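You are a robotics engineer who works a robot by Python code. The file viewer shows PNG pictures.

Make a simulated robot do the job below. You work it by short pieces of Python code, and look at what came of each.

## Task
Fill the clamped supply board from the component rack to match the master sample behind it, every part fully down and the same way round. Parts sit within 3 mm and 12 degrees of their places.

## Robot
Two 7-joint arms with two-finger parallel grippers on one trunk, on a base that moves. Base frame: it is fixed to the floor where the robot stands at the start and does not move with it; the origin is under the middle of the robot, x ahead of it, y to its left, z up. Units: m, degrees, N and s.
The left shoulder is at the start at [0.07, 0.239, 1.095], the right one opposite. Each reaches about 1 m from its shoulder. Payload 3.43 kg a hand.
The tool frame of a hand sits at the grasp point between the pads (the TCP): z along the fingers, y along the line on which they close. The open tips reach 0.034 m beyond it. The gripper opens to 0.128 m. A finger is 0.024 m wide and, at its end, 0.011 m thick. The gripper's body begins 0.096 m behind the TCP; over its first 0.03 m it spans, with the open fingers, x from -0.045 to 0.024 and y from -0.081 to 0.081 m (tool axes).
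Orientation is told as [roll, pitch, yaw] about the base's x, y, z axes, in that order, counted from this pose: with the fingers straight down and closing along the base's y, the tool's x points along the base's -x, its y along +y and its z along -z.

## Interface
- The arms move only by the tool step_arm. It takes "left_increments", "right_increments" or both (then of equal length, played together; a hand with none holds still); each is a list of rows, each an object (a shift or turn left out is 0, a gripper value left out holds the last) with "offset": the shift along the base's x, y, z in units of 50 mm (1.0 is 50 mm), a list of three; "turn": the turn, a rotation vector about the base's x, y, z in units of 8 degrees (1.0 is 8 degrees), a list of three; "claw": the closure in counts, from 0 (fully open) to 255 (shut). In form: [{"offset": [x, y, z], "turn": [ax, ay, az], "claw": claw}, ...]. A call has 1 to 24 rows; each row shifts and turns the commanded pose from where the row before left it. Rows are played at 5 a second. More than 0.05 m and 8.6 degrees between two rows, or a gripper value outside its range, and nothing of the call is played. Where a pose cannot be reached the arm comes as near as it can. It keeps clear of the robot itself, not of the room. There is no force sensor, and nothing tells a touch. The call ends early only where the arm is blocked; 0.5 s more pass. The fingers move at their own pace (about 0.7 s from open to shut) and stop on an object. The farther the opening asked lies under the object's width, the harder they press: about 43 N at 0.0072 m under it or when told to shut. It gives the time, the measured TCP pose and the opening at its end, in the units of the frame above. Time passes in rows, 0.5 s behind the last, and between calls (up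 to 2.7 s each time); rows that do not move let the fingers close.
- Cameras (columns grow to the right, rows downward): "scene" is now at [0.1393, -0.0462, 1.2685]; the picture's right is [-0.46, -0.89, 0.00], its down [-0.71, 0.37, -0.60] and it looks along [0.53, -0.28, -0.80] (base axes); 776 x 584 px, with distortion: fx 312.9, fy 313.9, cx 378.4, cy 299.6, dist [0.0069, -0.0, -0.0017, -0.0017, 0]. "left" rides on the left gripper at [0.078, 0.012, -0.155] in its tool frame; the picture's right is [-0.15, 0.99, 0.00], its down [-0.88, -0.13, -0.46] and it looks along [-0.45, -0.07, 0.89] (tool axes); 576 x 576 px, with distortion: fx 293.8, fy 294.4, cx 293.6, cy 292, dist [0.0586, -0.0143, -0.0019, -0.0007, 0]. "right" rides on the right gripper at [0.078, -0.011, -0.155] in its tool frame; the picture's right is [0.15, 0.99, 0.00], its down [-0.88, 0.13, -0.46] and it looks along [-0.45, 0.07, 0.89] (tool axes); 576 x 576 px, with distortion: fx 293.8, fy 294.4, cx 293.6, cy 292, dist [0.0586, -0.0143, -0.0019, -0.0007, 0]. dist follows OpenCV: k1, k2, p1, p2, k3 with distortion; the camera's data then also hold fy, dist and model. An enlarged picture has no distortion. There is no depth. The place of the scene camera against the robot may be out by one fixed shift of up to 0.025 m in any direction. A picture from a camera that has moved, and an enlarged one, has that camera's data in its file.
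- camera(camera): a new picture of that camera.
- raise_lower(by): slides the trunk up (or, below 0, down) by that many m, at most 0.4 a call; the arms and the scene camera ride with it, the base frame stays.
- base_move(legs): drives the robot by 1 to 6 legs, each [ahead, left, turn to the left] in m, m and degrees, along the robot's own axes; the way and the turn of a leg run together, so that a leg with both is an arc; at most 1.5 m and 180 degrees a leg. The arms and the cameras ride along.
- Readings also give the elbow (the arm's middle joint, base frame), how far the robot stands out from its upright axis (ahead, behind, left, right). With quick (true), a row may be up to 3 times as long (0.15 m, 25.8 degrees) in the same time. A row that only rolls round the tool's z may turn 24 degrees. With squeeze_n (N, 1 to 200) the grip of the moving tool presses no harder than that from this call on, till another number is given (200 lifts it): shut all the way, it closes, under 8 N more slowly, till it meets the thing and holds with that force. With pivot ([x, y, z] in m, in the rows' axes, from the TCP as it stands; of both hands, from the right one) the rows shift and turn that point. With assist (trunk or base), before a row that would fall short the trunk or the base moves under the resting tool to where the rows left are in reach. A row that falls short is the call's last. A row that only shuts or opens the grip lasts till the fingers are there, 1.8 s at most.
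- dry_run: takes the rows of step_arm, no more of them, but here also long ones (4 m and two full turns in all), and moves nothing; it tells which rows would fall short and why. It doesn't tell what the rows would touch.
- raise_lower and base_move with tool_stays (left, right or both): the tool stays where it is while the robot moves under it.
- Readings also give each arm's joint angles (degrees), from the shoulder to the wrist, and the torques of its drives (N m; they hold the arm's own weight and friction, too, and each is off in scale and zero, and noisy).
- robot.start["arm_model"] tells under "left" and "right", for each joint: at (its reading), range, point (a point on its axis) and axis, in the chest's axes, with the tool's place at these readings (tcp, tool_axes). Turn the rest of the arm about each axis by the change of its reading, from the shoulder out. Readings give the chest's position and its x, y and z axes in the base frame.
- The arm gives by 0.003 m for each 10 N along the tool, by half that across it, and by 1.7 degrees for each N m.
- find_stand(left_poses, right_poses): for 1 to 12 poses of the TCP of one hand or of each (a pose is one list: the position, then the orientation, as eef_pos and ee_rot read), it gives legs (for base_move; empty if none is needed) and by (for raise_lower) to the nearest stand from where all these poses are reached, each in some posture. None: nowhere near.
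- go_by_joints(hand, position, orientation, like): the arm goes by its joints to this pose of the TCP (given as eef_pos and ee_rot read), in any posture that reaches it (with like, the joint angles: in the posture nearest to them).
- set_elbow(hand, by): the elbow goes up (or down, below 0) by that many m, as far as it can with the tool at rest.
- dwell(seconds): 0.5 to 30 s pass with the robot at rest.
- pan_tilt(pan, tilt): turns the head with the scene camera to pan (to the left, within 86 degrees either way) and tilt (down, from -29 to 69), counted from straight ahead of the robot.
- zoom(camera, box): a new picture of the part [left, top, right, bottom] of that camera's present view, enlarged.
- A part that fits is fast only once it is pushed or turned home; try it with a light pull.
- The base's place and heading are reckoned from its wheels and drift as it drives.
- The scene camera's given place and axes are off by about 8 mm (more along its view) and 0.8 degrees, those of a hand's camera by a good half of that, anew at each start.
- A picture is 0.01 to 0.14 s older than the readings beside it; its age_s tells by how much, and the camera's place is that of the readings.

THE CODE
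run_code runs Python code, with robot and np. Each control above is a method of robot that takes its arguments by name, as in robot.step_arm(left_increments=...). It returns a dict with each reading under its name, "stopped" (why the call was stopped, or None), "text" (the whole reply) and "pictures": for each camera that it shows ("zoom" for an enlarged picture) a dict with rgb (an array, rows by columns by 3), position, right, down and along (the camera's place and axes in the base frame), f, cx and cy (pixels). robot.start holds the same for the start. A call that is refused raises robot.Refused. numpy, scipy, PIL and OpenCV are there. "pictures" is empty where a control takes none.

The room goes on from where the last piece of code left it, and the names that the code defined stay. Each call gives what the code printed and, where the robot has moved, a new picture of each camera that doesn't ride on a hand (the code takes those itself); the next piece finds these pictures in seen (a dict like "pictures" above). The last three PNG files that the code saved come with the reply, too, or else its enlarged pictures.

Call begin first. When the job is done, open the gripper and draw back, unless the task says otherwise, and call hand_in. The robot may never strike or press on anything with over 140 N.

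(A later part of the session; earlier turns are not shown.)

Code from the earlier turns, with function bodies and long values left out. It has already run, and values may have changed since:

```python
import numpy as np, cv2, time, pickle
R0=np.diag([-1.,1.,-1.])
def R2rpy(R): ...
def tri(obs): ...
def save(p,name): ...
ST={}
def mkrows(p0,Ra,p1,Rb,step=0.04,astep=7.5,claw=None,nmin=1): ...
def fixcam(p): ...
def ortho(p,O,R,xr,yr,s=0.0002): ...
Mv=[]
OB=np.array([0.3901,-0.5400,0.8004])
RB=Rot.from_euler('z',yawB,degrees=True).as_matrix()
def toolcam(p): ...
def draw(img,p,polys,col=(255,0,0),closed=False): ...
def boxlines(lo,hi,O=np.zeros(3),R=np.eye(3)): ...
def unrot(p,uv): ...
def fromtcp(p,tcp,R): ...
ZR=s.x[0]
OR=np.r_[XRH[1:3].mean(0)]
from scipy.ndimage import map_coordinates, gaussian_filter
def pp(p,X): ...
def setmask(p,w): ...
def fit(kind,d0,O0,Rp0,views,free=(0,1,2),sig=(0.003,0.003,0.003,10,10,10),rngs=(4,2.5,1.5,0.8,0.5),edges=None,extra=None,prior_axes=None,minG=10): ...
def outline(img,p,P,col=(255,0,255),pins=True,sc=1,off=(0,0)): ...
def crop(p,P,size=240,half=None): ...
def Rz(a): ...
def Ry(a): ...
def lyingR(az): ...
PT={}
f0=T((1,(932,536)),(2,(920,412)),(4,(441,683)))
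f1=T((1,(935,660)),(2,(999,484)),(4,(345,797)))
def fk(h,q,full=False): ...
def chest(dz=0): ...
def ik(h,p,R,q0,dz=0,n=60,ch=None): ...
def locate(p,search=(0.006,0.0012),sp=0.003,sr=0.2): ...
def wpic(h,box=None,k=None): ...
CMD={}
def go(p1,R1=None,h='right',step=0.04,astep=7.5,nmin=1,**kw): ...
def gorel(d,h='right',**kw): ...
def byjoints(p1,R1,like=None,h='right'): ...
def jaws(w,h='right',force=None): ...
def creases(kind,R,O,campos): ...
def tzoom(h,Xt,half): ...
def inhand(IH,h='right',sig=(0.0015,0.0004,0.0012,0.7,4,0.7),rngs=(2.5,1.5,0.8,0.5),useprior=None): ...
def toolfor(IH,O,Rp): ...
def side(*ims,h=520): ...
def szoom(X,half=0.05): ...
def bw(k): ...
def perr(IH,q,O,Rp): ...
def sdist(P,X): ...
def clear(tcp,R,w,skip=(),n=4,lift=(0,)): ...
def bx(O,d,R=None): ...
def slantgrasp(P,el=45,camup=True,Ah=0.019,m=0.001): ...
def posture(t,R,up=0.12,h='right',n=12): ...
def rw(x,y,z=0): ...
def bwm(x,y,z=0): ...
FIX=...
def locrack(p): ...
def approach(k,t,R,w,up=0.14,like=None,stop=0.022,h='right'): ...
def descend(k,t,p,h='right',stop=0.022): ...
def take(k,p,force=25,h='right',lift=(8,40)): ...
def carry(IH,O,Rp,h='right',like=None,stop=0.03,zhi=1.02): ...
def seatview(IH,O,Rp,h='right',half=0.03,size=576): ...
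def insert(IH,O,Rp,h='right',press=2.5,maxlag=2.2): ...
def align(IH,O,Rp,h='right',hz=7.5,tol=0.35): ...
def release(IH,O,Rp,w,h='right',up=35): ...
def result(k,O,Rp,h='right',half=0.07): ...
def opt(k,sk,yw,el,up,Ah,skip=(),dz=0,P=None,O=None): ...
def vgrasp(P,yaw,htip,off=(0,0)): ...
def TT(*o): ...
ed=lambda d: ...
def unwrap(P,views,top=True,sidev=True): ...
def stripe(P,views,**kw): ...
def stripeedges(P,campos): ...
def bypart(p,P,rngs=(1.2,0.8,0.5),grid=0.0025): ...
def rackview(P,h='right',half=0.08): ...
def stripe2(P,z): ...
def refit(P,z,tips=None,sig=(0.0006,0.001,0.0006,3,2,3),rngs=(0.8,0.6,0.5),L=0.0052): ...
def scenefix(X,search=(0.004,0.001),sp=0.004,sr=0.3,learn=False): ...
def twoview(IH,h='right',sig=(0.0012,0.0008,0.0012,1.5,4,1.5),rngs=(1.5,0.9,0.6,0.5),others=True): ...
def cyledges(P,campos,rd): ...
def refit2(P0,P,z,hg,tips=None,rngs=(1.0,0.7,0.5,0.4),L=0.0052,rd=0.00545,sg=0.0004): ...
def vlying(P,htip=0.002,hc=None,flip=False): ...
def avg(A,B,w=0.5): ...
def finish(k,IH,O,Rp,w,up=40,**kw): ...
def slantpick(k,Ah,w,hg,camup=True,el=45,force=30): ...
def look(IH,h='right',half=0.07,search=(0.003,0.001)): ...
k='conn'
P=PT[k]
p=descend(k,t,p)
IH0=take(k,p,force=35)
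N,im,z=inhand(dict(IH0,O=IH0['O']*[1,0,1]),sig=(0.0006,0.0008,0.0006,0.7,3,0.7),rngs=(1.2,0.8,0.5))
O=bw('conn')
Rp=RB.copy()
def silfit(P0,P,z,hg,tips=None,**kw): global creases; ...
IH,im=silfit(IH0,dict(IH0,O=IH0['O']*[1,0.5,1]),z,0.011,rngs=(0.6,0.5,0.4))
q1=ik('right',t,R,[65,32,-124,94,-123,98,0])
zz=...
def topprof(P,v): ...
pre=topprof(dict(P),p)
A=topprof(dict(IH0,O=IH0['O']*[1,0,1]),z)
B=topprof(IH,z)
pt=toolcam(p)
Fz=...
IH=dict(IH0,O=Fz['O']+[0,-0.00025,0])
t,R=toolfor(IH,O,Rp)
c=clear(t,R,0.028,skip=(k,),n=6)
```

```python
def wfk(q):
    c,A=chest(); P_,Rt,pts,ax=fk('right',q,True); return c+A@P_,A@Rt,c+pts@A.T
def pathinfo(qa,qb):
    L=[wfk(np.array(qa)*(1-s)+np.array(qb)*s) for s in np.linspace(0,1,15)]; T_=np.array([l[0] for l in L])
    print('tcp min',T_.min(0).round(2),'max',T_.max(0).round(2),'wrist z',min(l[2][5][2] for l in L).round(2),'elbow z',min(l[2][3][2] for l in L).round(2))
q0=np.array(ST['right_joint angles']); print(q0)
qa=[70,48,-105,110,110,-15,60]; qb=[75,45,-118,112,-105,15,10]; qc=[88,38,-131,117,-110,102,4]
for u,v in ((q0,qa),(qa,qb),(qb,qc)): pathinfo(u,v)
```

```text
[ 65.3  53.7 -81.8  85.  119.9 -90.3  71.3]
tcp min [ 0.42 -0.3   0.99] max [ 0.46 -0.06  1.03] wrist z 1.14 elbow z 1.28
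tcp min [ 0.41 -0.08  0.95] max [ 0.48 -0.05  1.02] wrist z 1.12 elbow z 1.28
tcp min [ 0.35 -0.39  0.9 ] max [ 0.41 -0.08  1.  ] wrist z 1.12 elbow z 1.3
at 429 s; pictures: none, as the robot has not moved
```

```python
qa=[80,50,-100,105,110,-15,60]; qb=[88,48,-108,108,-105,15,10]; qd=[96,44,-120,113,-108,58,7]
qe=ik('right',[t[0],t[1],1.03],R,qc)[0]; print(qe.round())
W_=[q0,qa,qb,qd,qe]; zmin=9
for u,v in zip(W_[:-1],W_[1:]):
    pathinfo(u,v); zmin=min(zmin,min(wfk(np.array(u)*(1-s)+np.array(v)*s)[0][2] for s in np.linspace(0,1,15)))
if zmin>0.98:
    for v in W_[1:-1]:
        P_,Rt,_=wfk(v); u_,_,vt=np.linalg.svd(Rt); byjoints(P_,u_@vt,v)
    byjoints(np.array([t[0],t[1],1.03]),R,qe)
    print(robot.dry_run(right_increments=mkrows(CMD['right'][0],R,t-[0,0,0.004],R))['text'],ST['right_opening'])
```

```text
[  93.   42. -130.  121. -108.  102.    3.]
tcp min [ 0.42 -0.3   1.03] max [ 0.57 -0.1   1.13] wrist z 1.2 elbow z 1.28
tcp min [ 0.57 -0.11  1.13] max [ 0.61 -0.07  1.19] wrist z 1.24 elbow z 1.34
tcp min [ 0.5  -0.23  1.03] max [ 0.58 -0.1   1.14] wrist z 1.27 elbow z 1.38
tcp min [ 0.36 -0.4   1.01] max [ 0.5  -0.23  1.03] wrist z 1.2 elbow z 1.39
byjoints err [-0.2 -1.  -0.7] [77.7, 50.4, -96.7, 105.5, 106.3, -16.6, 62.7]
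Traceback (most recent call last):
  File "code81", line 9, in <module>
    P_,Rt,_=wfk(v); u_,_,vt=np.linalg.svd(Rt); byjoints(P_,u_@vt,v)
                                               ~~~~~~~~^^^^^^^^^^^^
Refused: it found no way there; nothing moved
at 432 s; pictures: scene
```

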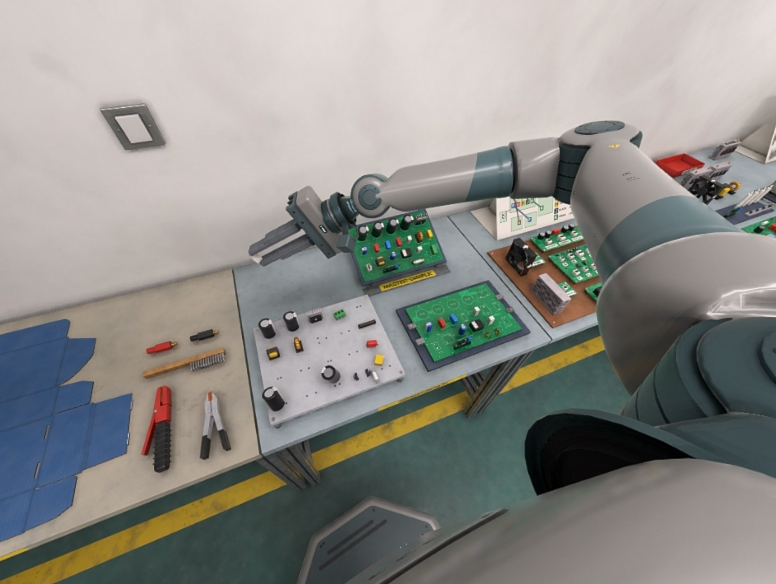

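```python
def toq(v):
    P_,Rt,_=wfk(v); u_,_,vt=np.linalg.svd(Rt); byjoints(P_,u_@vt,v)
W_=[np.array(ST['right_joint angles']),[82,49,-102,106,55,-18,50],[84,49,-104,107,10,18,35],[86,48,-106,108,-50,20,20],[88,48,-108,108,-105,22,10],qd]
for u,v in zip(W_[:-1],W_[1:]): pathinfo(u,v)
for v in W_[1:]: toq(v)
byjoints(np.array([t[0],t[1],1.03]),R,qe)
print(robot.dry_run(right_increments=mkrows(CMD['right'][0],R,t-[0,0,0.004],R))['text'],ST['right_opening'])
```

```text
tcp min [ 0.57 -0.13  1.12] max [ 0.61 -0.1   1.14] wrist z 1.25 elbow z 1.33
tcp min [ 0.53 -0.13  1.13] max [ 0.62 -0.05  1.22] wrist z 1.25 elbow z 1.35
tcp min [ 0.52 -0.07  1.15] max [ 0.53 -0.05  1.22] wrist z 1.26 elbow z 1.36
tcp min [ 0.52 -0.12  1.12] max [ 0.58 -0.07  1.15] wrist z 1.26 elbow z 1.37
tcp min [ 0.5  -0.23  1.04] max [ 0.58 -0.12  1.12] wrist z 1.27 elbow z 1.38
byjoints err [-0.3  0.6 -1.4] [82.0, 49.2, -101.5, 106.7, 55.2, -18.8, 49.9]
byjoints err [0.5 0.  0.4] [84.7, 49.3, -103.7, 108.2, 9.0, 17.2, 36.7]
byjoints err [-0.8 -0.8 -0.8] [86.4, 48.0, -106.8, 108.7, -50.5, 19.0, 20.4]
byjoints err [ 0.3 -0.8  0.1] [90.6, 47.9, -110.4, 109.0, -105.8, 21.4, 12.2]
byjoints err [-0.5  0.7  1.1] [96.1, 43.7, -120.8, 113.4, -108.7, 57.8, 8.0]
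byjoints err [-0.1  0.8 -0.7] [91.2, 42.3, -127.9, 121.5, -108.5, 103.1, 3.2]
every row is in reach 0.0208
at 445 s; pictures: scene
```

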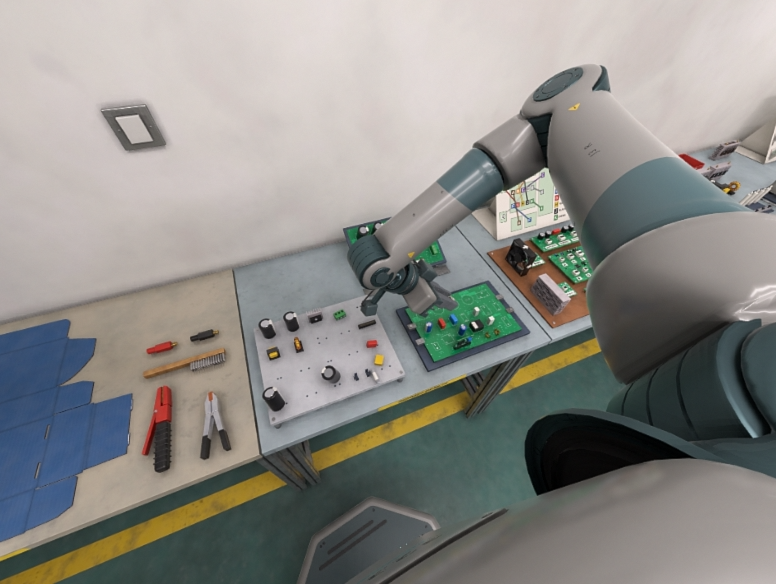

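```python
go(t+[0,0,0.03]); print(ST['right_joint angles'],ST['right_opening'])
zz=toolcam(tzoom('right',IH['O']+IH['R'][:,2]*0.007,0.029)); im=zz['rgb'].copy(); outline(im,zz,IH)
print(topprof(IH,zz)[:3])
q=look(IH); print(q['inl'],perr(IH,q,O,Rp))
s=scenefix(OB+RB@np.array([-0.03,0.2,0])); print(s['inl']); im2=s['rgb'].copy()
draw(im2,s,boxlines((0.055,-0.045,-0.21),(0.125,0.015,-0.15),q['tcp'],q['R']))
save(side(im,im2),'a')
```

```text
[72.3, 36.0, -128.1, 102.7, -120.4, 93.4, 2.3] 0.0208
(np.float64(-3.450000000000033), np.float64(3.8999999999999226), np.float64(7.349999999999955))
54 (array([-0.1359, -1.6812, 31.0489]), array([-0.0464, -0.0562, -0.1202]))
105
at 447 s; pictures: scene, a.png
```

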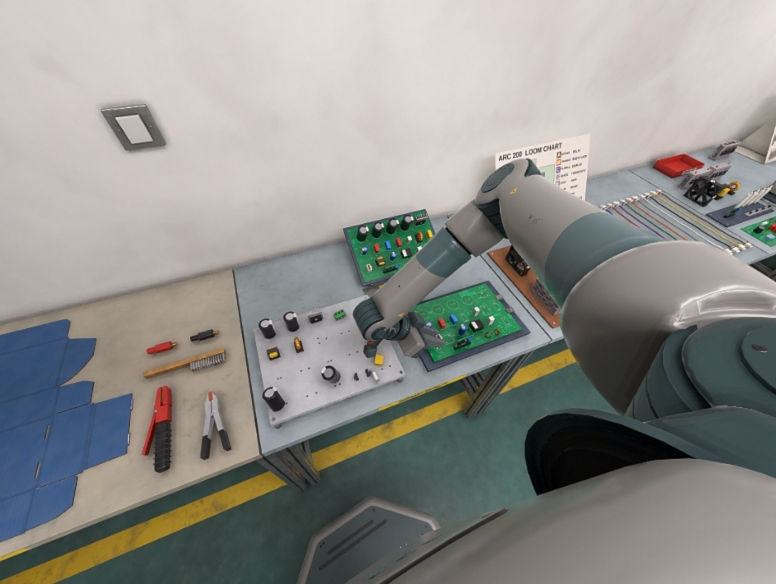

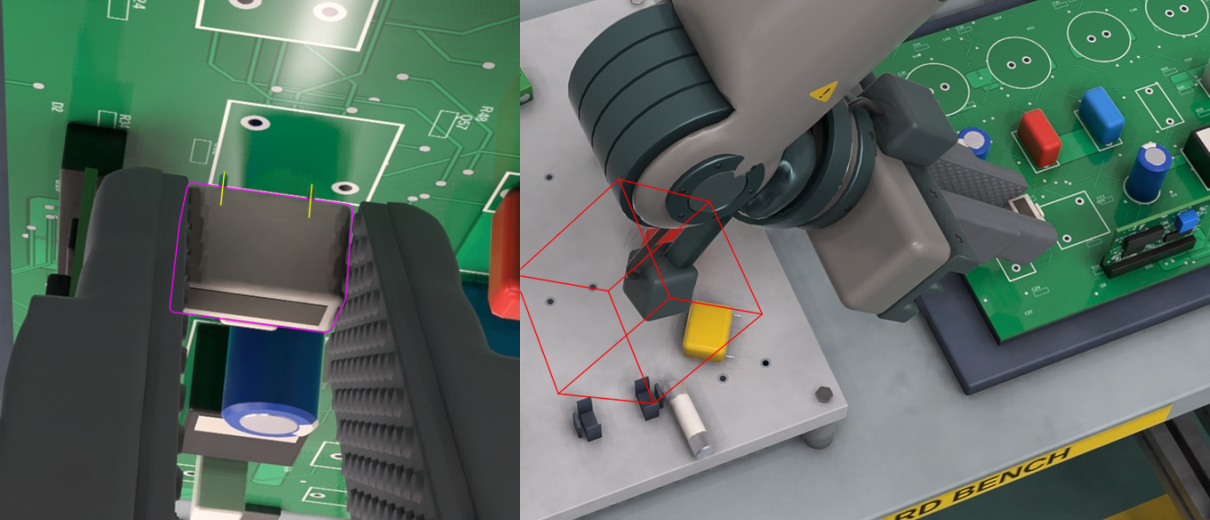

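```python
q=align(IH,O,Rp); im=seatview(IH,O,Rp)
ok,q=insert(IH,O,Rp); print(ok)
save(side(im,seatview(IH,O,Rp)),'a')
```

```text
servo [ 0.41  0.14 12.04] [-0.06 -0.07 -0.13] 26
servo [ 0.16 -0.62  7.79] [-0.1   0.04  0.35] 26
servo [0.3  1.05 7.19] [ 0.37 -0.1  -0.13] 28
servo [-0.19 -0.    7.76] [-0.13  0.14 -0.15] 25
down 2.0 -> seat err [-0.08  0.42  5.06] [-0.11  0.13 -0.13] lag [ 0.42 -1.11  0.72] open 0.0208
down 2.0 -> seat err [ 0.45 -0.1   3.39] [-0.14  0.18 -0.18] lag [ 1.   -1.61  1.03] open 0.0208
down 2.0 -> seat err [ 0.08 -0.33  1.45] [-0.12  0.12 -0.16] lag [ 0.58 -1.85  1.1 ] open 0.0208
down 2.0 -> seat err [-0.22 -0.26 -0.12] [-0.11  0.09 -0.16] lag [ 0.27 -1.79  1.54] open 0.0208
down 2.0 -> seat err [ 0.05 -0.53 -0.15] [-0.37  0.1  -0.17] lag [ 0.55 -1.89  3.39] open 0.0208
down 2.0 -> seat err [ 0.05 -0.46 -0.09] [-0.72  0.03 -0.16] lag [ 0.5  -1.6   5.29] open 0.0208
True
at 456 s; pictures: scene, a.png
```

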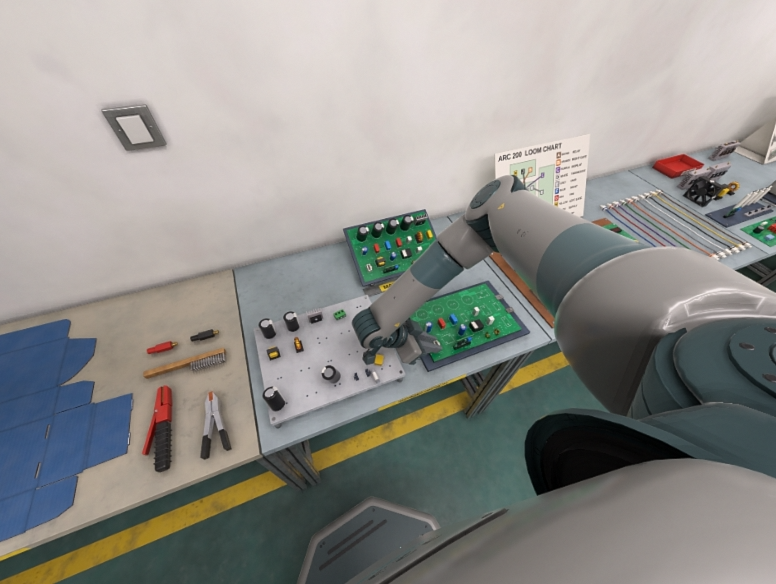

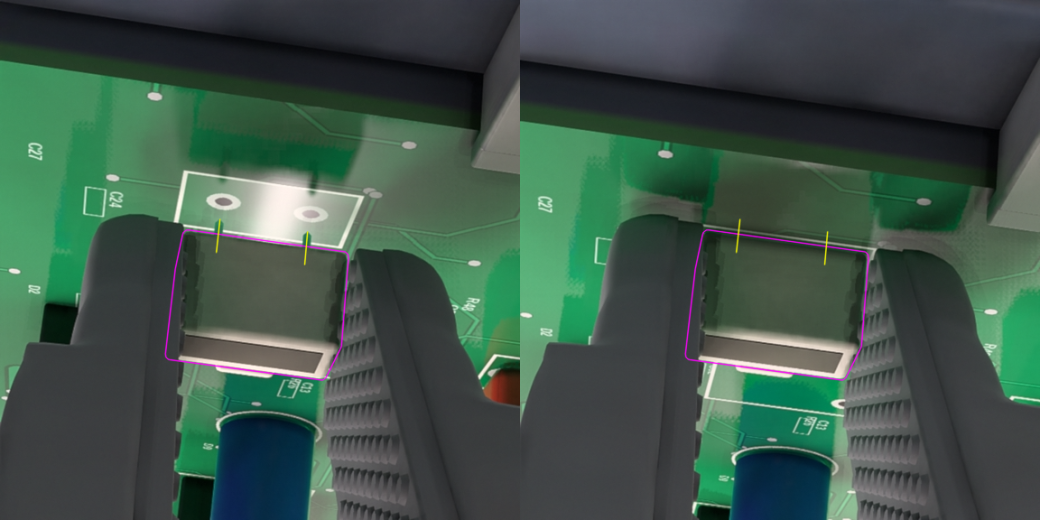

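```python
release(IH,O,Rp,0.028,up=40); im=result(k,O,Rp)
go(np.array([t[0],t[1],1.03]))
for v in [qd]+W_[1:-1][::-1]+[[80,50,-100,105,95,-45,55]]: toq(v)
# views of the fuse and of the board's clips
FV=[]; cf=rw(-85,-95,5)
R=RB@R0; t=cf-R@np.array([0.025,0,0.085]); byjoints(t+[0,0,0.08],R,posture(t,R,up=0.08)[0][1]); jaws(0.1); go(t)
for R in (RB@R0,RB@Rz(90)@R0):
    t=cf-R@np.array([0.025,0,0.085]); go(t,R)
    p=tzoom('right',R.T@(cf-t),0.11); setmask(p,0.1); p=locrack(p); z=fromtcp(tzoom('right',R.T@(cf-t),0.04),p['tcp'],p['R']); setmask(z,0.1); FV.append(z)
save(im,'a'); save(side(*FV,h=576),'b')
```

```text
open 0.0277
byjoints err [ 0.8 -0.   0.1] [94.1, 44.9, -116.2, 113.7, -108.5, 61.1, 6.7]
byjoints err [ 0.1 -0.3 -0.1] [89.7, 47.7, -110.3, 108.7, -106.7, 21.0, 12.8]
byjoints err [-0.5 -0.8 -0.4] [85.9, 48.0, -106.1, 108.6, -52.1, 19.5, 22.0]
byjoints err [ 0.5  0.  -0.6] [84.7, 49.3, -103.6, 108.2, 7.9, 17.0, 37.8]
byjoints err [ 0.4 -1.1  0.8] [82.6, 49.0, -103.4, 106.4, 52.7, -17.3, 52.2]
byjoints err [-0.8  0.1 -0.7] [78.2, 50.4, -96.8, 106.1, 93.3, -47.3, 56.5]
byjoints err [ 0.8 -0.2  1.7] [73.5, 49.1, -98.3, 125.7, 68.4, -79.6, 87.9]
rack fix: holes 6 6 err 0.08 shift [ 0.87 -0.51 -0.33]
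rack fix: holes 6 6 err 0.07 shift [-0.46 -1.09  0.69]
at 480 s; pictures: scene, a.png, b.png
```

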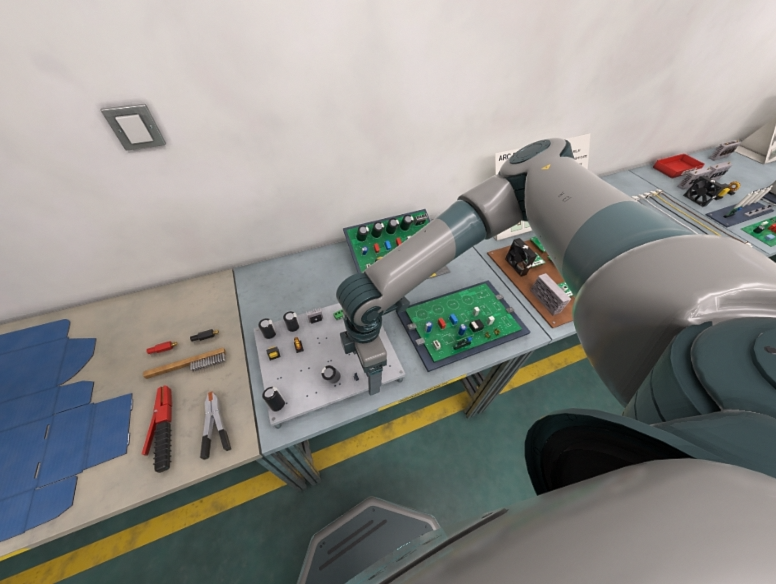

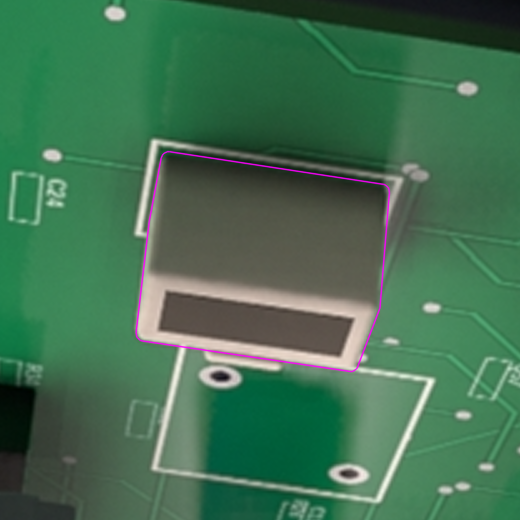

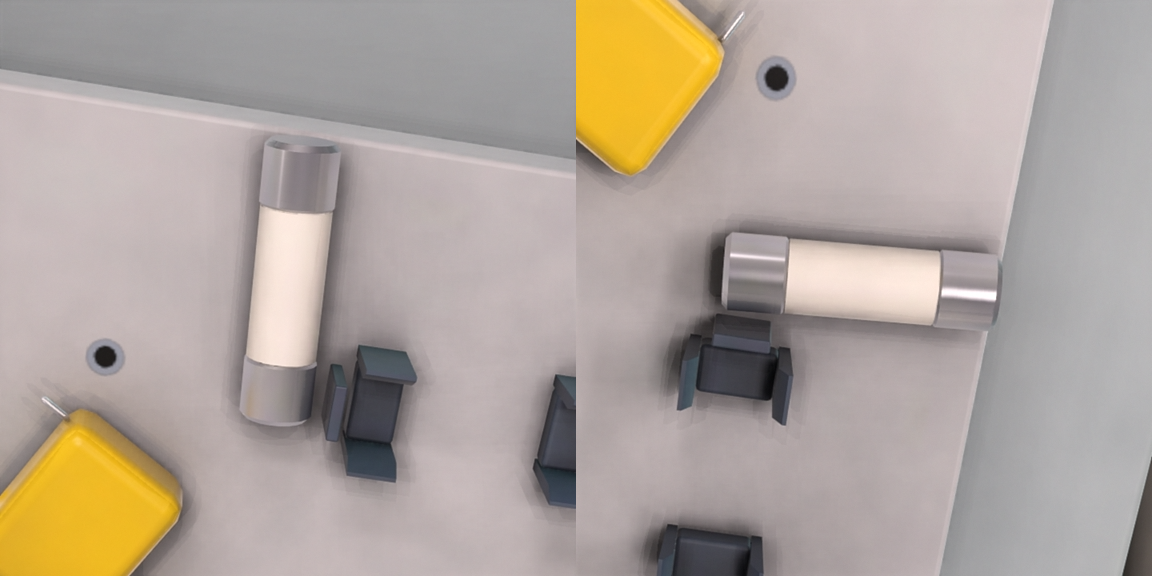

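```python
a_=np.degrees(np.arctan2(*(f0-f1)[[1,0]])); Rf=lyingR(a_); c_=(f0+f1)/2; c_[2]=ZR+0.00515
FU=fit('cyl',np.array([10.3,0,38,0.5])/1000,c_-Rf[:,2]*0.019,Rf,FV,free=(0,2),sig=(0.002,0.0003,0.002,0.2,3,0.1),rngs=(1.5,0.8,0.5))
print(FU['d']*1000,(FU['O']-OR)@RB*1000,(FU['O']+FU['R'][:,2]*FU['d'][2]-OR)@RB*1000,FU['med']); PT['fuse']=FU
go(CMD['right'][0]+[0,0,0.06])
cc=bwm(-76,-56,8); KV=[]
for R in (RB@Ry(-35)@R0,RB@Rz(90)@Ry(-15)@R0,RB@R0):
    t=cc-R@np.array([0.035,0,0.085]); print(clear(t,R,0.1,n=1))
    go(t+[0,0,0.05],R); go(t)
    p=locate(tzoom('right',R.T@(cc-t),0.09)); z=fromtcp(tzoom('right',R.T@(cc-t),0.032),p['tcp'],p['R']); setmask(z,0.1); KV.append(z); print(p['inl'])
    go(t+[0,0,0.05])
for z,n in zip(KV,'abc'): save(cv2.resize(z['rgb'],None,fx=1.5,fy=1.5,interpolation=cv2.INTER_CUBIC),n)
```

```text
[10.0768  0.     37.3824  0.5   ] [-103.7343  -96.094     5.2066] [-66.4288 -93.6962   5.2164] 0.07644853644193475
[(25.4, 'finger', 'card')]
144
[(40.5, 'finger', 'wh1')]
81
[(29.5, 'finger', 'bcB')]
105
at 496 s; pictures: scene, a.png, b.png, c.png
```

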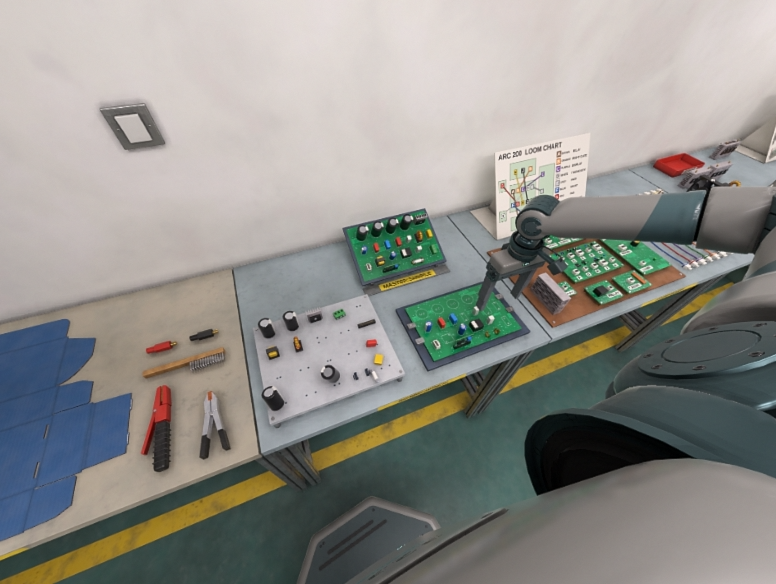

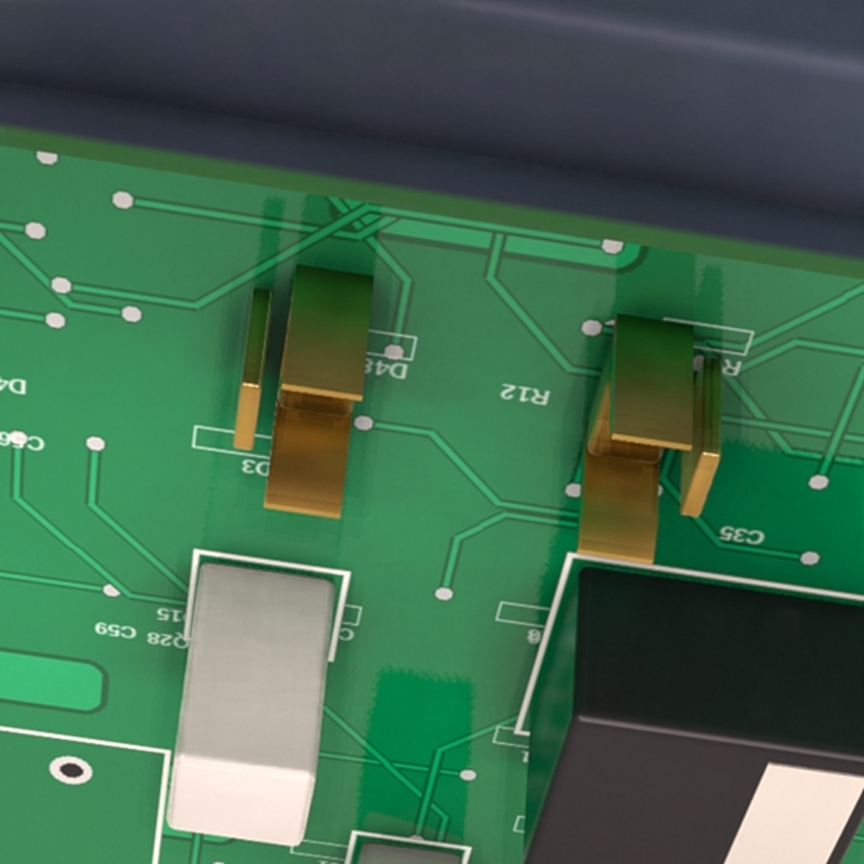

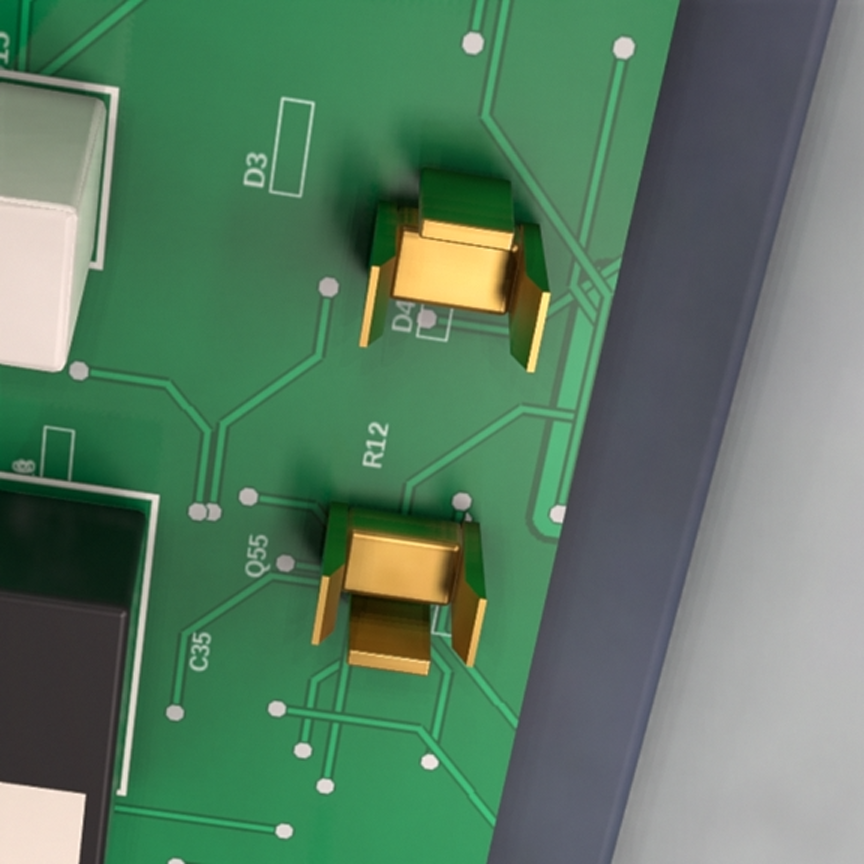

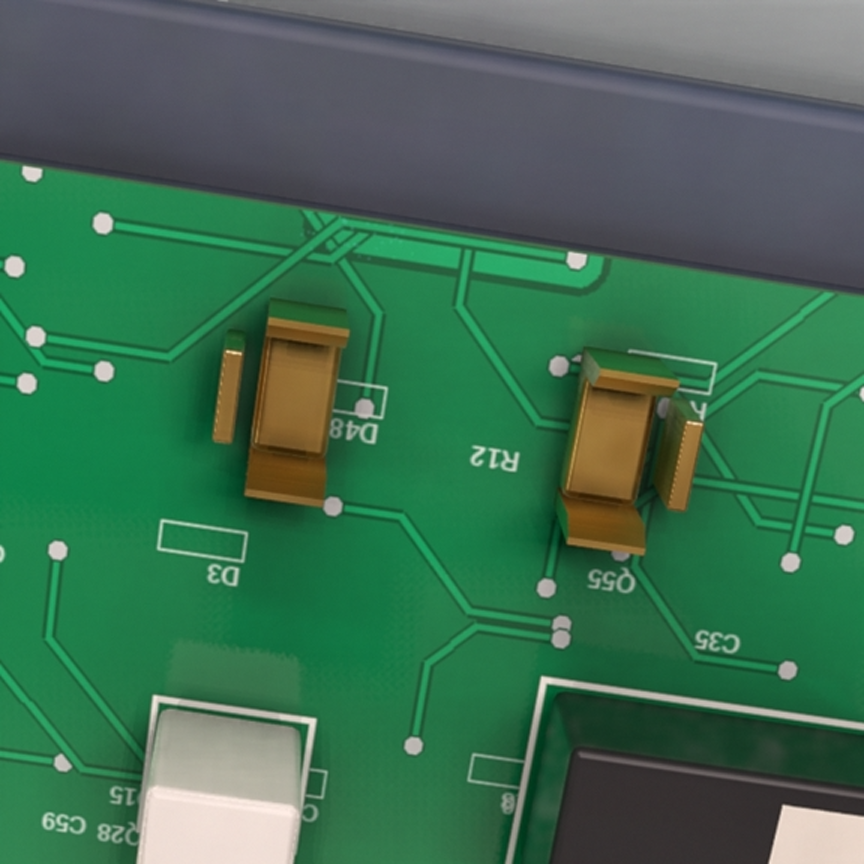

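```python
def TB(nm,*o):
    X,e=tri([(KV[i],(np.array(u)+0.5)/1.5-0.5) for i,u in o]); print(nm,((X-OB)@RB*1000).round(2),e); return X
TB('R clip front lip, outer end',(0,(282,386)),(1,(550,294)),(2,(267,318)))
TB('R clip front lip, inner end',(0,(363,395)),(1,(536,372)),(2,(349,329)))
TB('R clip back lip, outer end',(0,(264,508)),(1,(371,267)),(2,(245,496)))
TB('R clip back lip, inner end',(0,(339,518)),(1,(360,346)),(2,(324,506)))
TB('L clip front lip, inner end',(0,(611,436)),(1,(487,599)),(2,(597,368)))
TB('L clip front lip, outer end',(0,(691,445)),(1,(474,666)),(2,(678,379)))
TB('L clip back lip, outer',(0,(653,564)),(1,(312,643)),(2,(645,554)))
TB('R stop top back inner',(0,(249,450)),(1,(421,236)),(2,(230,444)))
TB('R stop top front inner',(0,(259,385)),(1,(513,249)),(2,(242,351)))
TB('L stop top front inner',(0,(702,454)),(1,(430,663)),(2,(688,421)))
TB('L stop top back inner',(0,(684,515)),(1,(350,652)),(2,(670,509)))
TB('R floor back inner',(1,(393,297)),(2,(325,457)))
TB('R floor front inner',(1,(503,312)),(2,(336,352)))
# master plane from its board corners, then the fuse
m0,m1=fixcam(Mv[0]),fixcam(Mv[1])
def TM(u0,u1): return tri([(m0,unrot(m0,u0)),(m1,unrot(m1,u1))])
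A_,B_,C_=TM((25,604),(108,714)),TM((1174,783),(1055,866)),TM((198,354),(222,478)); print(A_,B_,C_)
nrm=np.cross(B_[0]-A_[0],C_[0]-A_[0]); nrm/=np.linalg.norm(nrm); print(nrm)
for u0,u1 in [((753,637),(742,753)),((838,650),(808,764))]:
    X,e=TM(u0,u1); print('fuse centre height',abs((X-A_[0])@nrm)*1000,e)
```

```text
R clip front lip, outer end [-83.27 -72.39  15.36] [0.8, 0.9, 0.9]
R clip front lip, inner end [-83.43 -65.35  15.15] [0.6, 1.4, 1.3]
R clip back lip, outer end [-68.04 -72.28  15.12] [0.1, 0.6, 0.5]
R clip back lip, inner end [-68.19 -65.32  15.1 ] [0.4, 0.7, 1.0]
L clip front lip, inner end [-83.33 -43.61  15.45] [0.8, 0.7, 0.6]
L clip front lip, outer end [-83.43 -36.51  15.22] [0.2, 0.6, 0.7]
L clip back lip, outer [-68.16 -36.26  14.98] [0.6, 1.1, 0.5]
R stop top back inner [-71.84 -74.28  12.11] [0.2, 1.5, 1.7]
R stop top front inner [-79.76 -74.27  12.02] [0.5, 1.7, 1.2]
L stop top front inner [-79.63 -34.5   12.23] [0.6, 0.5, 1.0]
L stop top back inner [-71.93 -34.37  12.19] [0.6, 1.0, 0.9]
R floor back inner [-70.68 -65.57   4.69] [2.7, 2.6]
R floor front inner [-80.28 -66.12   5.93] [4.1, 4.1]
(array([ 0.661 , -0.3595,  0.8077]), [3.3, 2.9]) (array([ 0.6179, -0.6463,  0.8069]), [1.9, 1.5]) (array([ 0.7252, -0.3789,  0.8384]), [2.6, 2.3])
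[-0.4152  0.0599  0.9077]
fuse centre height 14.389416995557262 [2.3, 1.9]
fuse centre height 13.54275590538028 [2.5, 2.0]
at 496 s; pictures: none, as the robot has not moved
```

```python
FIX.pop('rclips'); FIX.pop('clips')
for nm,f_,c0 in (('r',rw,(-70.2,-65.2)),('b',bwm,(-75.7,-54.4))):
    for s_ in (1,-1):
        FIX[nm+'clip%d'%s_]=bx(f_(c0[0],c0[1]+s_*14.4),(15.4,7.2,15.3)); FIX[nm+'stop%d'%s_]=bx(f_(c0[0],c0[1]+s_*20.7),(8,1.7,12.2))
k='fuse'; P=PT[k]; P['O']=P['O']-P['R'][:,2]*(0.038-P['d'][2])/2; P['d']=np.array([10.3,0,38,0.8])/1000; P['O'][2]=ZR+0.00515
ax=P['R'][:,2].copy(); ax[2]=0; ax/=np.linalg.norm(ax); cf=P['O']+ax*0.019
R=np.c_[np.cross(ax,[0,0,-1.]),ax,[0,0,-1.]]
if R[1,0]>0: R=R@Rz(180)
print(R2rpy(R))
lat=np.cross([0,0,1.],ax)
for off in (4.5,5.5,6.5):
    t=cf-lat*off/1000; t[2]=ZR+0.0026+0.034
    print(off,clear(t,R,0.042,skip=(k,'rack'),n=3),clear(t,R,0.0375,skip=(k,'rack'),n=2))
```

```text
[ 0.      0.     84.8775]
4.5 [(-3.3, 'finger', 'yel'), (1.6, 'finger', 'rstop-1'), (2.8, 'finger', 'rclip-1')] [(-2.2, 'finger', 'yel'), (-0.5, 'finger', 'rstop-1')]
5.5 [(-4.1, 'finger', 'yel'), (1.7, 'finger', 'rstop-1'), (3.8, 'finger', 'rclip-1')] [(-2.8, 'finger', 'yel'), (0.5, 'finger', 'rstop-1')]
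6.5 [(-4.9, 'finger', 'yel'), (2.2, 'finger', 'rstop-1'), (4.7, 'finger', 'rclip-1')] [(-3.3, 'finger', 'yel'), (1.5, 'finger', 'rstop-1')]
at 496 s; pictures: none, as the robot has not moved
```

```python
P=PT['yel']
for hc in (0.0,0.005,0.010,0.015,0.02):
    t,R=vlying(P,hc=hc,htip=0.003); print('yel',hc,clear(t,R,0.032,skip=('yel','rack'),n=2),R2rpy(R).round())
P=PT['fuse']
for hc in (0.008,0.011,0.013):
    t,R=vlying(P,hc=hc); print('fuse',hc,clear(t,R,0.016,skip=('fuse','rack'),n=2),R2rpy(R).round())
P=PT['red2']; print(P['R'],(P['O']-OR)@RB*1000)
for yw in (82,-98,-8):
    t,R=vgrasp(P,yw,0.009); print('red2',yw,clear(t,R,0.02 if abs(yw)>45 else 0.034,skip=('red2',),n=3))
```

```text
yel 0.0 [(4.7, 'finger', 'fuse'), (15.3, 'finger', 'red2')] [ 0.  0. 49.]
yel 0.005 [(0.7, 'finger', 'fuse'), (12.8, 'finger', 'rstop-1')] [ 0.  0. 49.]
yel 0.01 [(-0.4, 'finger', 'fuse'), (8.7, 'finger', 'rstop-1')] [ 0.  0. 49.]
yel 0.015 [(0.0, 'finger', 'fuse'), (6.1, 'finger', 'rstop-1')] [ 0.  0. 49.]
yel 0.02 [(-0.2, 'finger', 'fuse'), (4.8, 'finger', 'rclip-1')] [ 0.  0. 49.]
fuse 0.008 [(6.9, 'finger', 'rclip-1'), (10.4, 'finger', 'rstop-1')] [ 0.  0. -5.]
fuse 0.011 [(3.9, 'finger', 'rclip-1'), (7.4, 'finger', 'rstop-1')] [ 0.  0. -5.]
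fuse 0.013 [(1.9, 'finger', 'rclip-1'), (5.4, 'finger', 'rstop-1')] [ 0.  0. -5.]
[[ 0.2864 -0.9559 -0.0656]
 [ 0.9398  0.2936 -0.175 ]
 [ 0.1865 -0.0115  0.9824]] [   1.8625 -116.5888    1.7313]
red2 82 [(8.1, 'finger', 'rack'), (9.4, 'finger', 'yel'), (40.6, 'finger', 'rslot')]
red2 -98 [(8.1, 'finger', 'rack'), (9.4, 'finger', 'yel'), (40.6, 'finger', 'rslot')]
red2 -8 [(5.0, 'finger', 'rack'), (22.7, 'finger', 'yel'), (48.4, 'finger', 'table')]
at 496 s; pictures: none, as the robot has not moved
```

```python
def relocate(k,t,R,w,xy,turn,force=20):
    P=PT[k]; p=approach(k,t,R,w); assert np.abs(p['tcp']-CMD['right'][0]).max()<0.003
    p=descend(k,t,p); im1=crop(p,P,450,0.035); assert np.abs(p['tcp']-t).max()<0.0015
    zc=CMD['right'][0][2]; IH=take(k,p,force=force,lift=(6,55))
    Rn=Rz(turn)@P['R']; On=rw(*xy); On[2]=P['O'][2]; t2,R2=toolfor(IH,On,Rn); print(clear(t2,R2,w+0.004,skip=(k,'rack'),n=2))
    go([t2[0],t2[1],CMD['right'][0][2]],R2); go([t2[0],t2[1],zc+0.006],nmin=2); go([t2[0],t2[1],zc+0.0003],nmin=3)
    print(jaws(w+0.004)); gorel([0,0,30],nmin=3); jaws(w+0.02)
    p=tzoom('right',CMD['right'][1].T@(On-CMD['right'][0]),0.09); setmask(p,ST['right_opening']); p=locrack(p)
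    F=fit(P['kind'],P['d'],On,Rn,[p],free=(),sig=(0.002,0.0001,0.002,0.1,3,0.1),rngs=(2,1.2,0.8,0.5)); print(F['x'][:3]*1000,np.degrees(F['x'][3:]),F['med']); P.update(O=F['O'],R=F['R'])
    return [im1,crop(p,P,450,0.035)]
k='yel'; P=PT[k]; t,R=vlying(P,hc=0.0,htip=0.0025)
ims=relocate(k,t,R,0.032,(35,-15),-125)
save(side(*ims,h=450),'a')
```

```text
margin 20 [ 71.  54. -94. 124.  69. -80.  23.]
byjoints err [ 0.4 -0.2 -1.4] [72.4, 54.6, -90.7, 127.1, 72.9, -84.2, 24.1]
rack fix: holes 2 2 err 0.04 shift [ 0.86 -0.65 -0.33]
by part: shift [-0.19  0.17 -0.  ] med 0.04 66
lag [-1.3   0.8  -0.49] [58.8, 50.0, -95.9, 114.4, 58.0, -72.5, 21.3]
rack: few holes 1
by part: shift [-0.32 -0.77 -0.  ] med 0.04 95
at grasp, err [ 1.15 -0.95  0.13]
opening 0.0262
opening 0.0262 O [-0.03  1.52 30.39]
[(34.9, 'finger', 'CC'), (44.5, 'finger', 'tor')]
0.036
rack fix: holes 6 6 err 0.1 shift [1.61 0.11 0.5 ]
[ 0.4845 -0.0016  1.9293] [-0.0012 -0.194  -0.0007] 0.10113243427313755
at 519 s; pictures: scene, a.png
```

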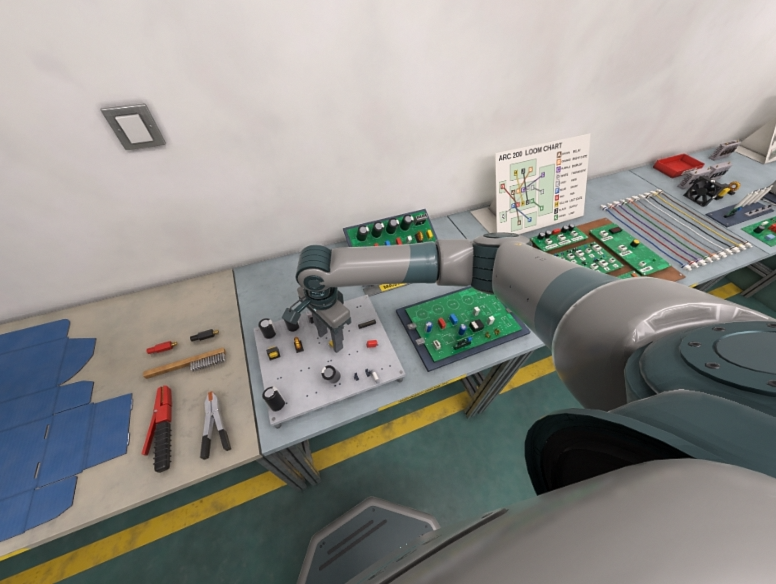

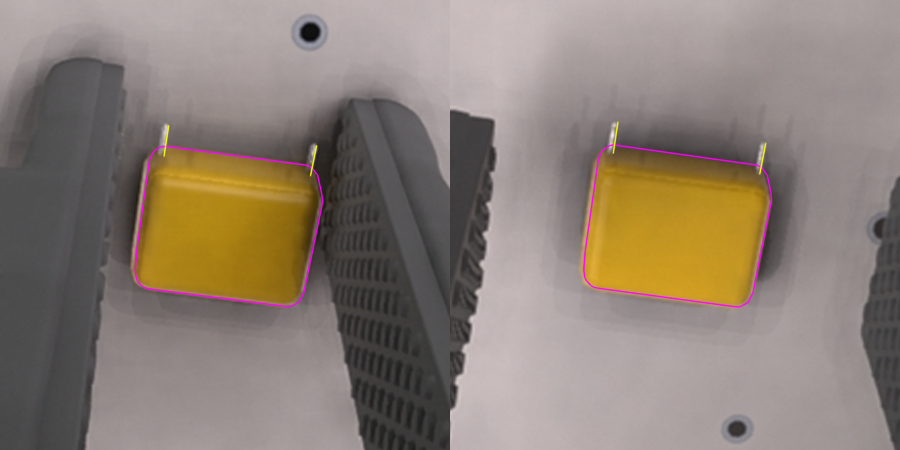

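```python
P['O']=P['O']-P['R'][:,0]*0.0003*np.sign(P['R'][:,0]@p['right']) if False else P['O']
IH0,IH,ims=slantpick(k,0.019,0.035,0.016)
O=bw('yel'); Rp=RB@Rz(0); t,R=toolfor(IH,O,Rp); c=clear(t,R,0.033,skip=(k,),n=5); print(c); assert c[0][0]>1.2
go([CMD['right'][0][0],CMD['right'][0][1],1.0])
p0,Ra=CMD['right']; hi=np.array([t[0],t[1],0.98])
tx=robot.dry_run(right_increments=mkrows(p0,Ra,hi,R)+mkrows(hi,R,t-[0,0,0.004],R))['text']; print(tx)
if 'every row is in reach' in tx:
    go(hi,R); go(t+[0,0,0.025]); print(ST['right_joint angles'])
    N,im,z=inhand(IH,sig=(0.0004,0.0004,0.0004,0.7,1,0.7),rngs=(0.6,0.5)); ims.append(im)
save(side(*ims,h=450),'a')
```

```text
[(29.3, 'finger', 'term'), (30.2, 'finger', 'red2'), (44.4, 'finger', 'table')]
margin 45 [ 53.  47. -67.  87. 110. -70. 101.]
byjoints err [ 1.4 -0.9 -0.1] [53.7, 48.1, -64.4, 90.7, 109.8, -71.7, 105.2]
rack fix: holes 5 4 err 0.16 shift [ 0.55 -0.75 -0.41]
lag [ 1.19 -2.03 -0.62] [44.7, 40.3, -66.2, 73.3, 107.5, -67.0, 89.0]
rack fix: holes 6 5 err 0.14 shift [ 0.99 -1.02 -0.29]
at grasp, err [ 0.05 -0.1   0.12]
opening 0.0259
opening 0.0259 O [ 5.1   0.02 43.9 ]
in hand: O [ 4.92 -0.32 43.81] shift [-0.18 -0.32 -0.09] turn [ 0.01 -0.08 -0.04] med 0.01 129
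refit O [ 4.71 -0.31 44.12] turn since grip, part axes [-1.36  0.36 -0.62] med 0.01 res [-0.3 -0.3 -0.1]
[(2.1, 'finger', 'board'), (11.4, 'finger', 'wh2'), (14.1, 'finger', 'clampR'), (20.1, 'finger', 'table'), (27.6, 'cam', 'bcA')]
every row is in reach
[48.9, 61.7, -90.9, 88.2, 37.5, -86.0, 144.1]
in hand: O [ 4.75 -0.34 43.98] shift [ 0.04 -0.03 -0.15] turn [-0.02 -0.26  0.04] med 0.04 131
at 536 s; pictures: scene, a.png
```

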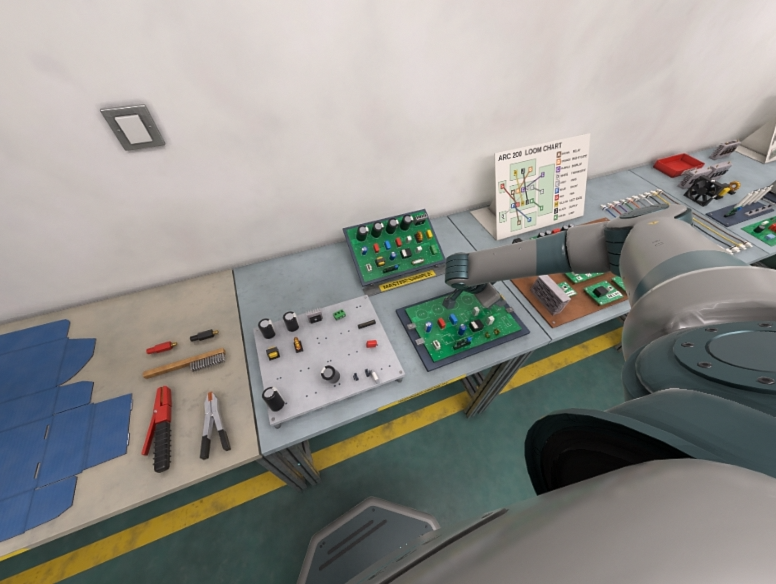

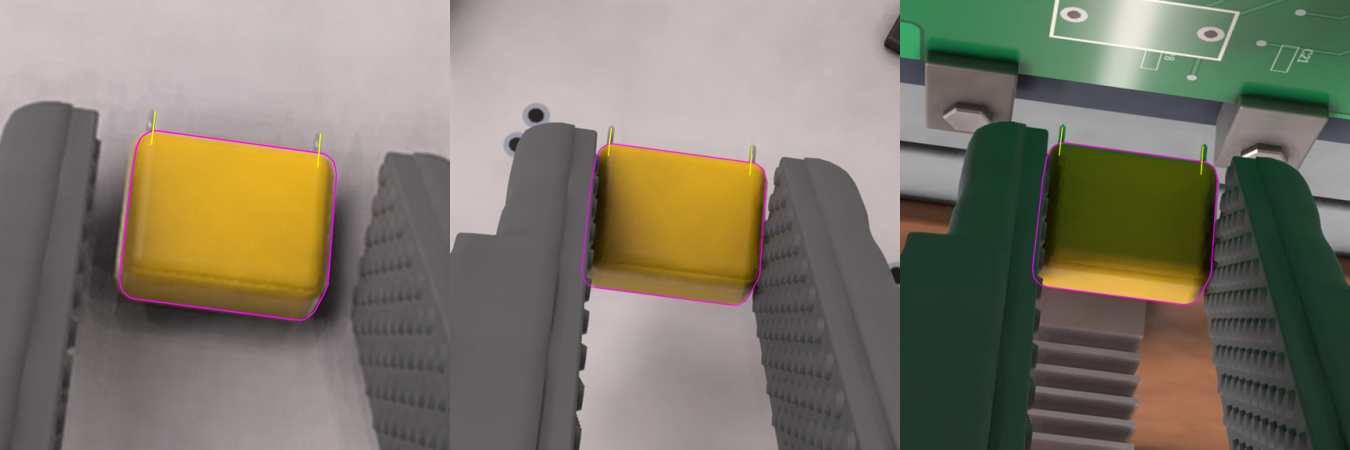

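```python
IH=avg(IH,dict(IH0,O=np.array([0.0049,-0.00033,0.04385])))
finish(k,IH,O,Rp,0.034)
for dz in (0,-0.06,-0.12):
    for el in (45,38):
        opt('term','term',180,el,False,0.019 if el==45 else 0.017,(),dz)
```

```text
servo [-0.42 -0.04 13.01] [-0.24 -0.06 -0.21] 59
servo [ 0.89 -1.22  8.04] [-0.16  0.11  0.27] 53
servo [ 0.23 -0.34  7.34] [ 0.32 -0.03 -0.24] 52
servo [ 0.44 -0.21  7.9 ] [-0.15  0.21  0.24] 51
servo [ 0.17 -0.75  6.66] [ 0.32  0.1  -0.27] 49
servo [0.09 0.08 7.4 ] [-0.32 -0.13  0.21] 51
down 2.0 -> seat err [-0.28  0.36  4.91] [-0.3  -0.05  0.2 ] lag [ 0.45 -1.61  0.63] open 0.0259
down 2.0 -> seat err [-0.21  0.13  4.41] [-0.47 -0.15  0.18] lag [ 0.46 -1.72  2.06] open 0.0259
down 2.0 -> seat err [-0.35 -0.71  1.78] [-0.57 -0.25  0.25] lag [ 0.23 -2.5   1.37] open 0.0259
down 2.0 -> seat err [-0.33 -0.69 -0.02] [-0.62 -0.1   0.18] lag [ 0.39 -2.45  1.56] open 0.0259
down 2.0 -> seat err [-0.33 -0.66 -0.03] [-0.73 -0.05  0.15] lag [ 0.42 -2.35  3.49] open 0.0259
down 2.0 -> seat err [-0.33 -0.69 -0.05] [-0.99 -0.03  0.11] lag [ 0.47 -2.21  5.34] open 0.0259
seated True
open 0.0341
term term 180 el 45 False dz 0 pick [42] [(15.5, 'finger', 'hs')] place az -99 [] [(2.7, 'finger', 'clampR'), (13.7, 'finger', 'yel')]
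term term 180 el 38 False dz 0 pick [43] [(15.0, 'cam', 'fuse')] place az -99 [27] [(2.8, 'finger', 'clampR'), (13.7, 'finger', 'yel')]
term term 180 el 45 False dz -0.06 pick [34] [(15.5, 'finger', 'hs')] place az -99 [24] [(2.7, 'finger', 'clampR'), (13.7, 'finger', 'yel')]
term term 180 el 38 False dz -0.06 pick [34] [(15.0, 'cam', 'fuse')] place az -99 [34] [(2.8, 'finger', 'clampR'), (13.7, 'finger', 'yel')]
term term 180 el 45 False dz -0.12 pick [27] [(15.5, 'finger', 'hs')] place az -99 [27] [(2.7, 'finger', 'clampR'), (13.7, 'finger', 'yel')]
term term 180 el 38 False dz -0.12 pick [26] [(15.0, 'cam', 'fuse')] place az -99 [35] [(2.8, 'finger', 'clampR'), (13.7, 'finger', 'yel')]
at 551 s; pictures: scene, a.png
```

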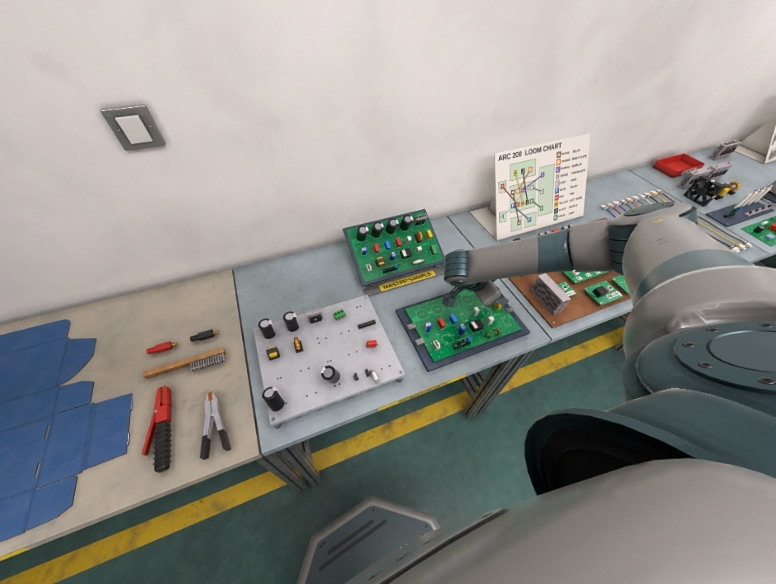

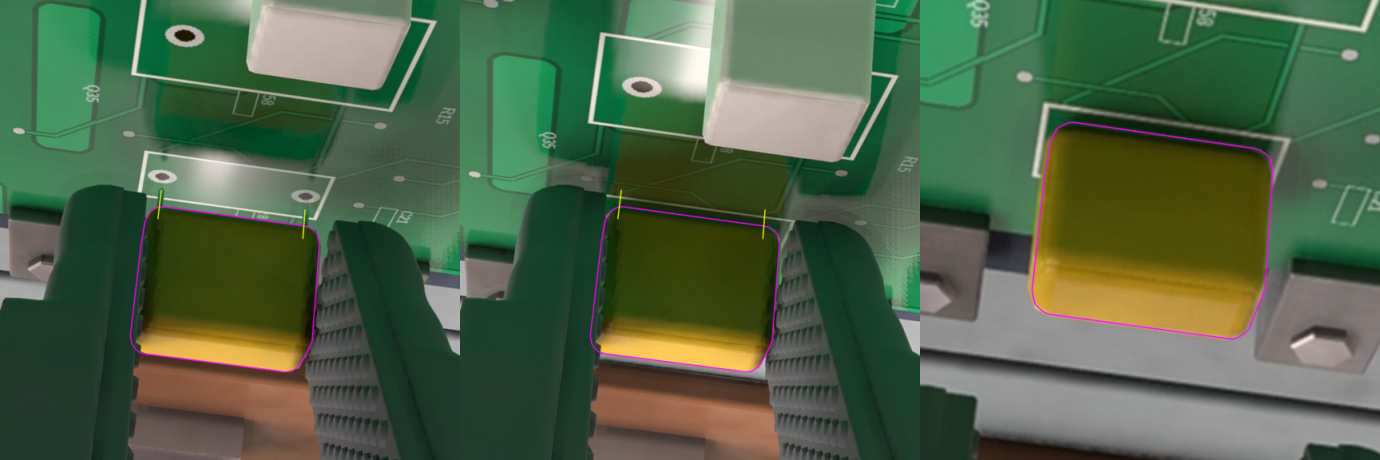

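```python
go(CMD['right'][0]+[0,0,0.12])
R=RB@R0; go([0.38,-0.74,1.03],R); jaws(0.128)
a1=wpic('right',k=2,box=[0,30,430,340]); go([0.40,-0.84,1.03]); a2=wpic('right',k=2,box=[80,30,510,340])
save(a1,'a'); save(a2,'b')
```

```text
at 559 s; pictures: scene, a.png, b.png
```

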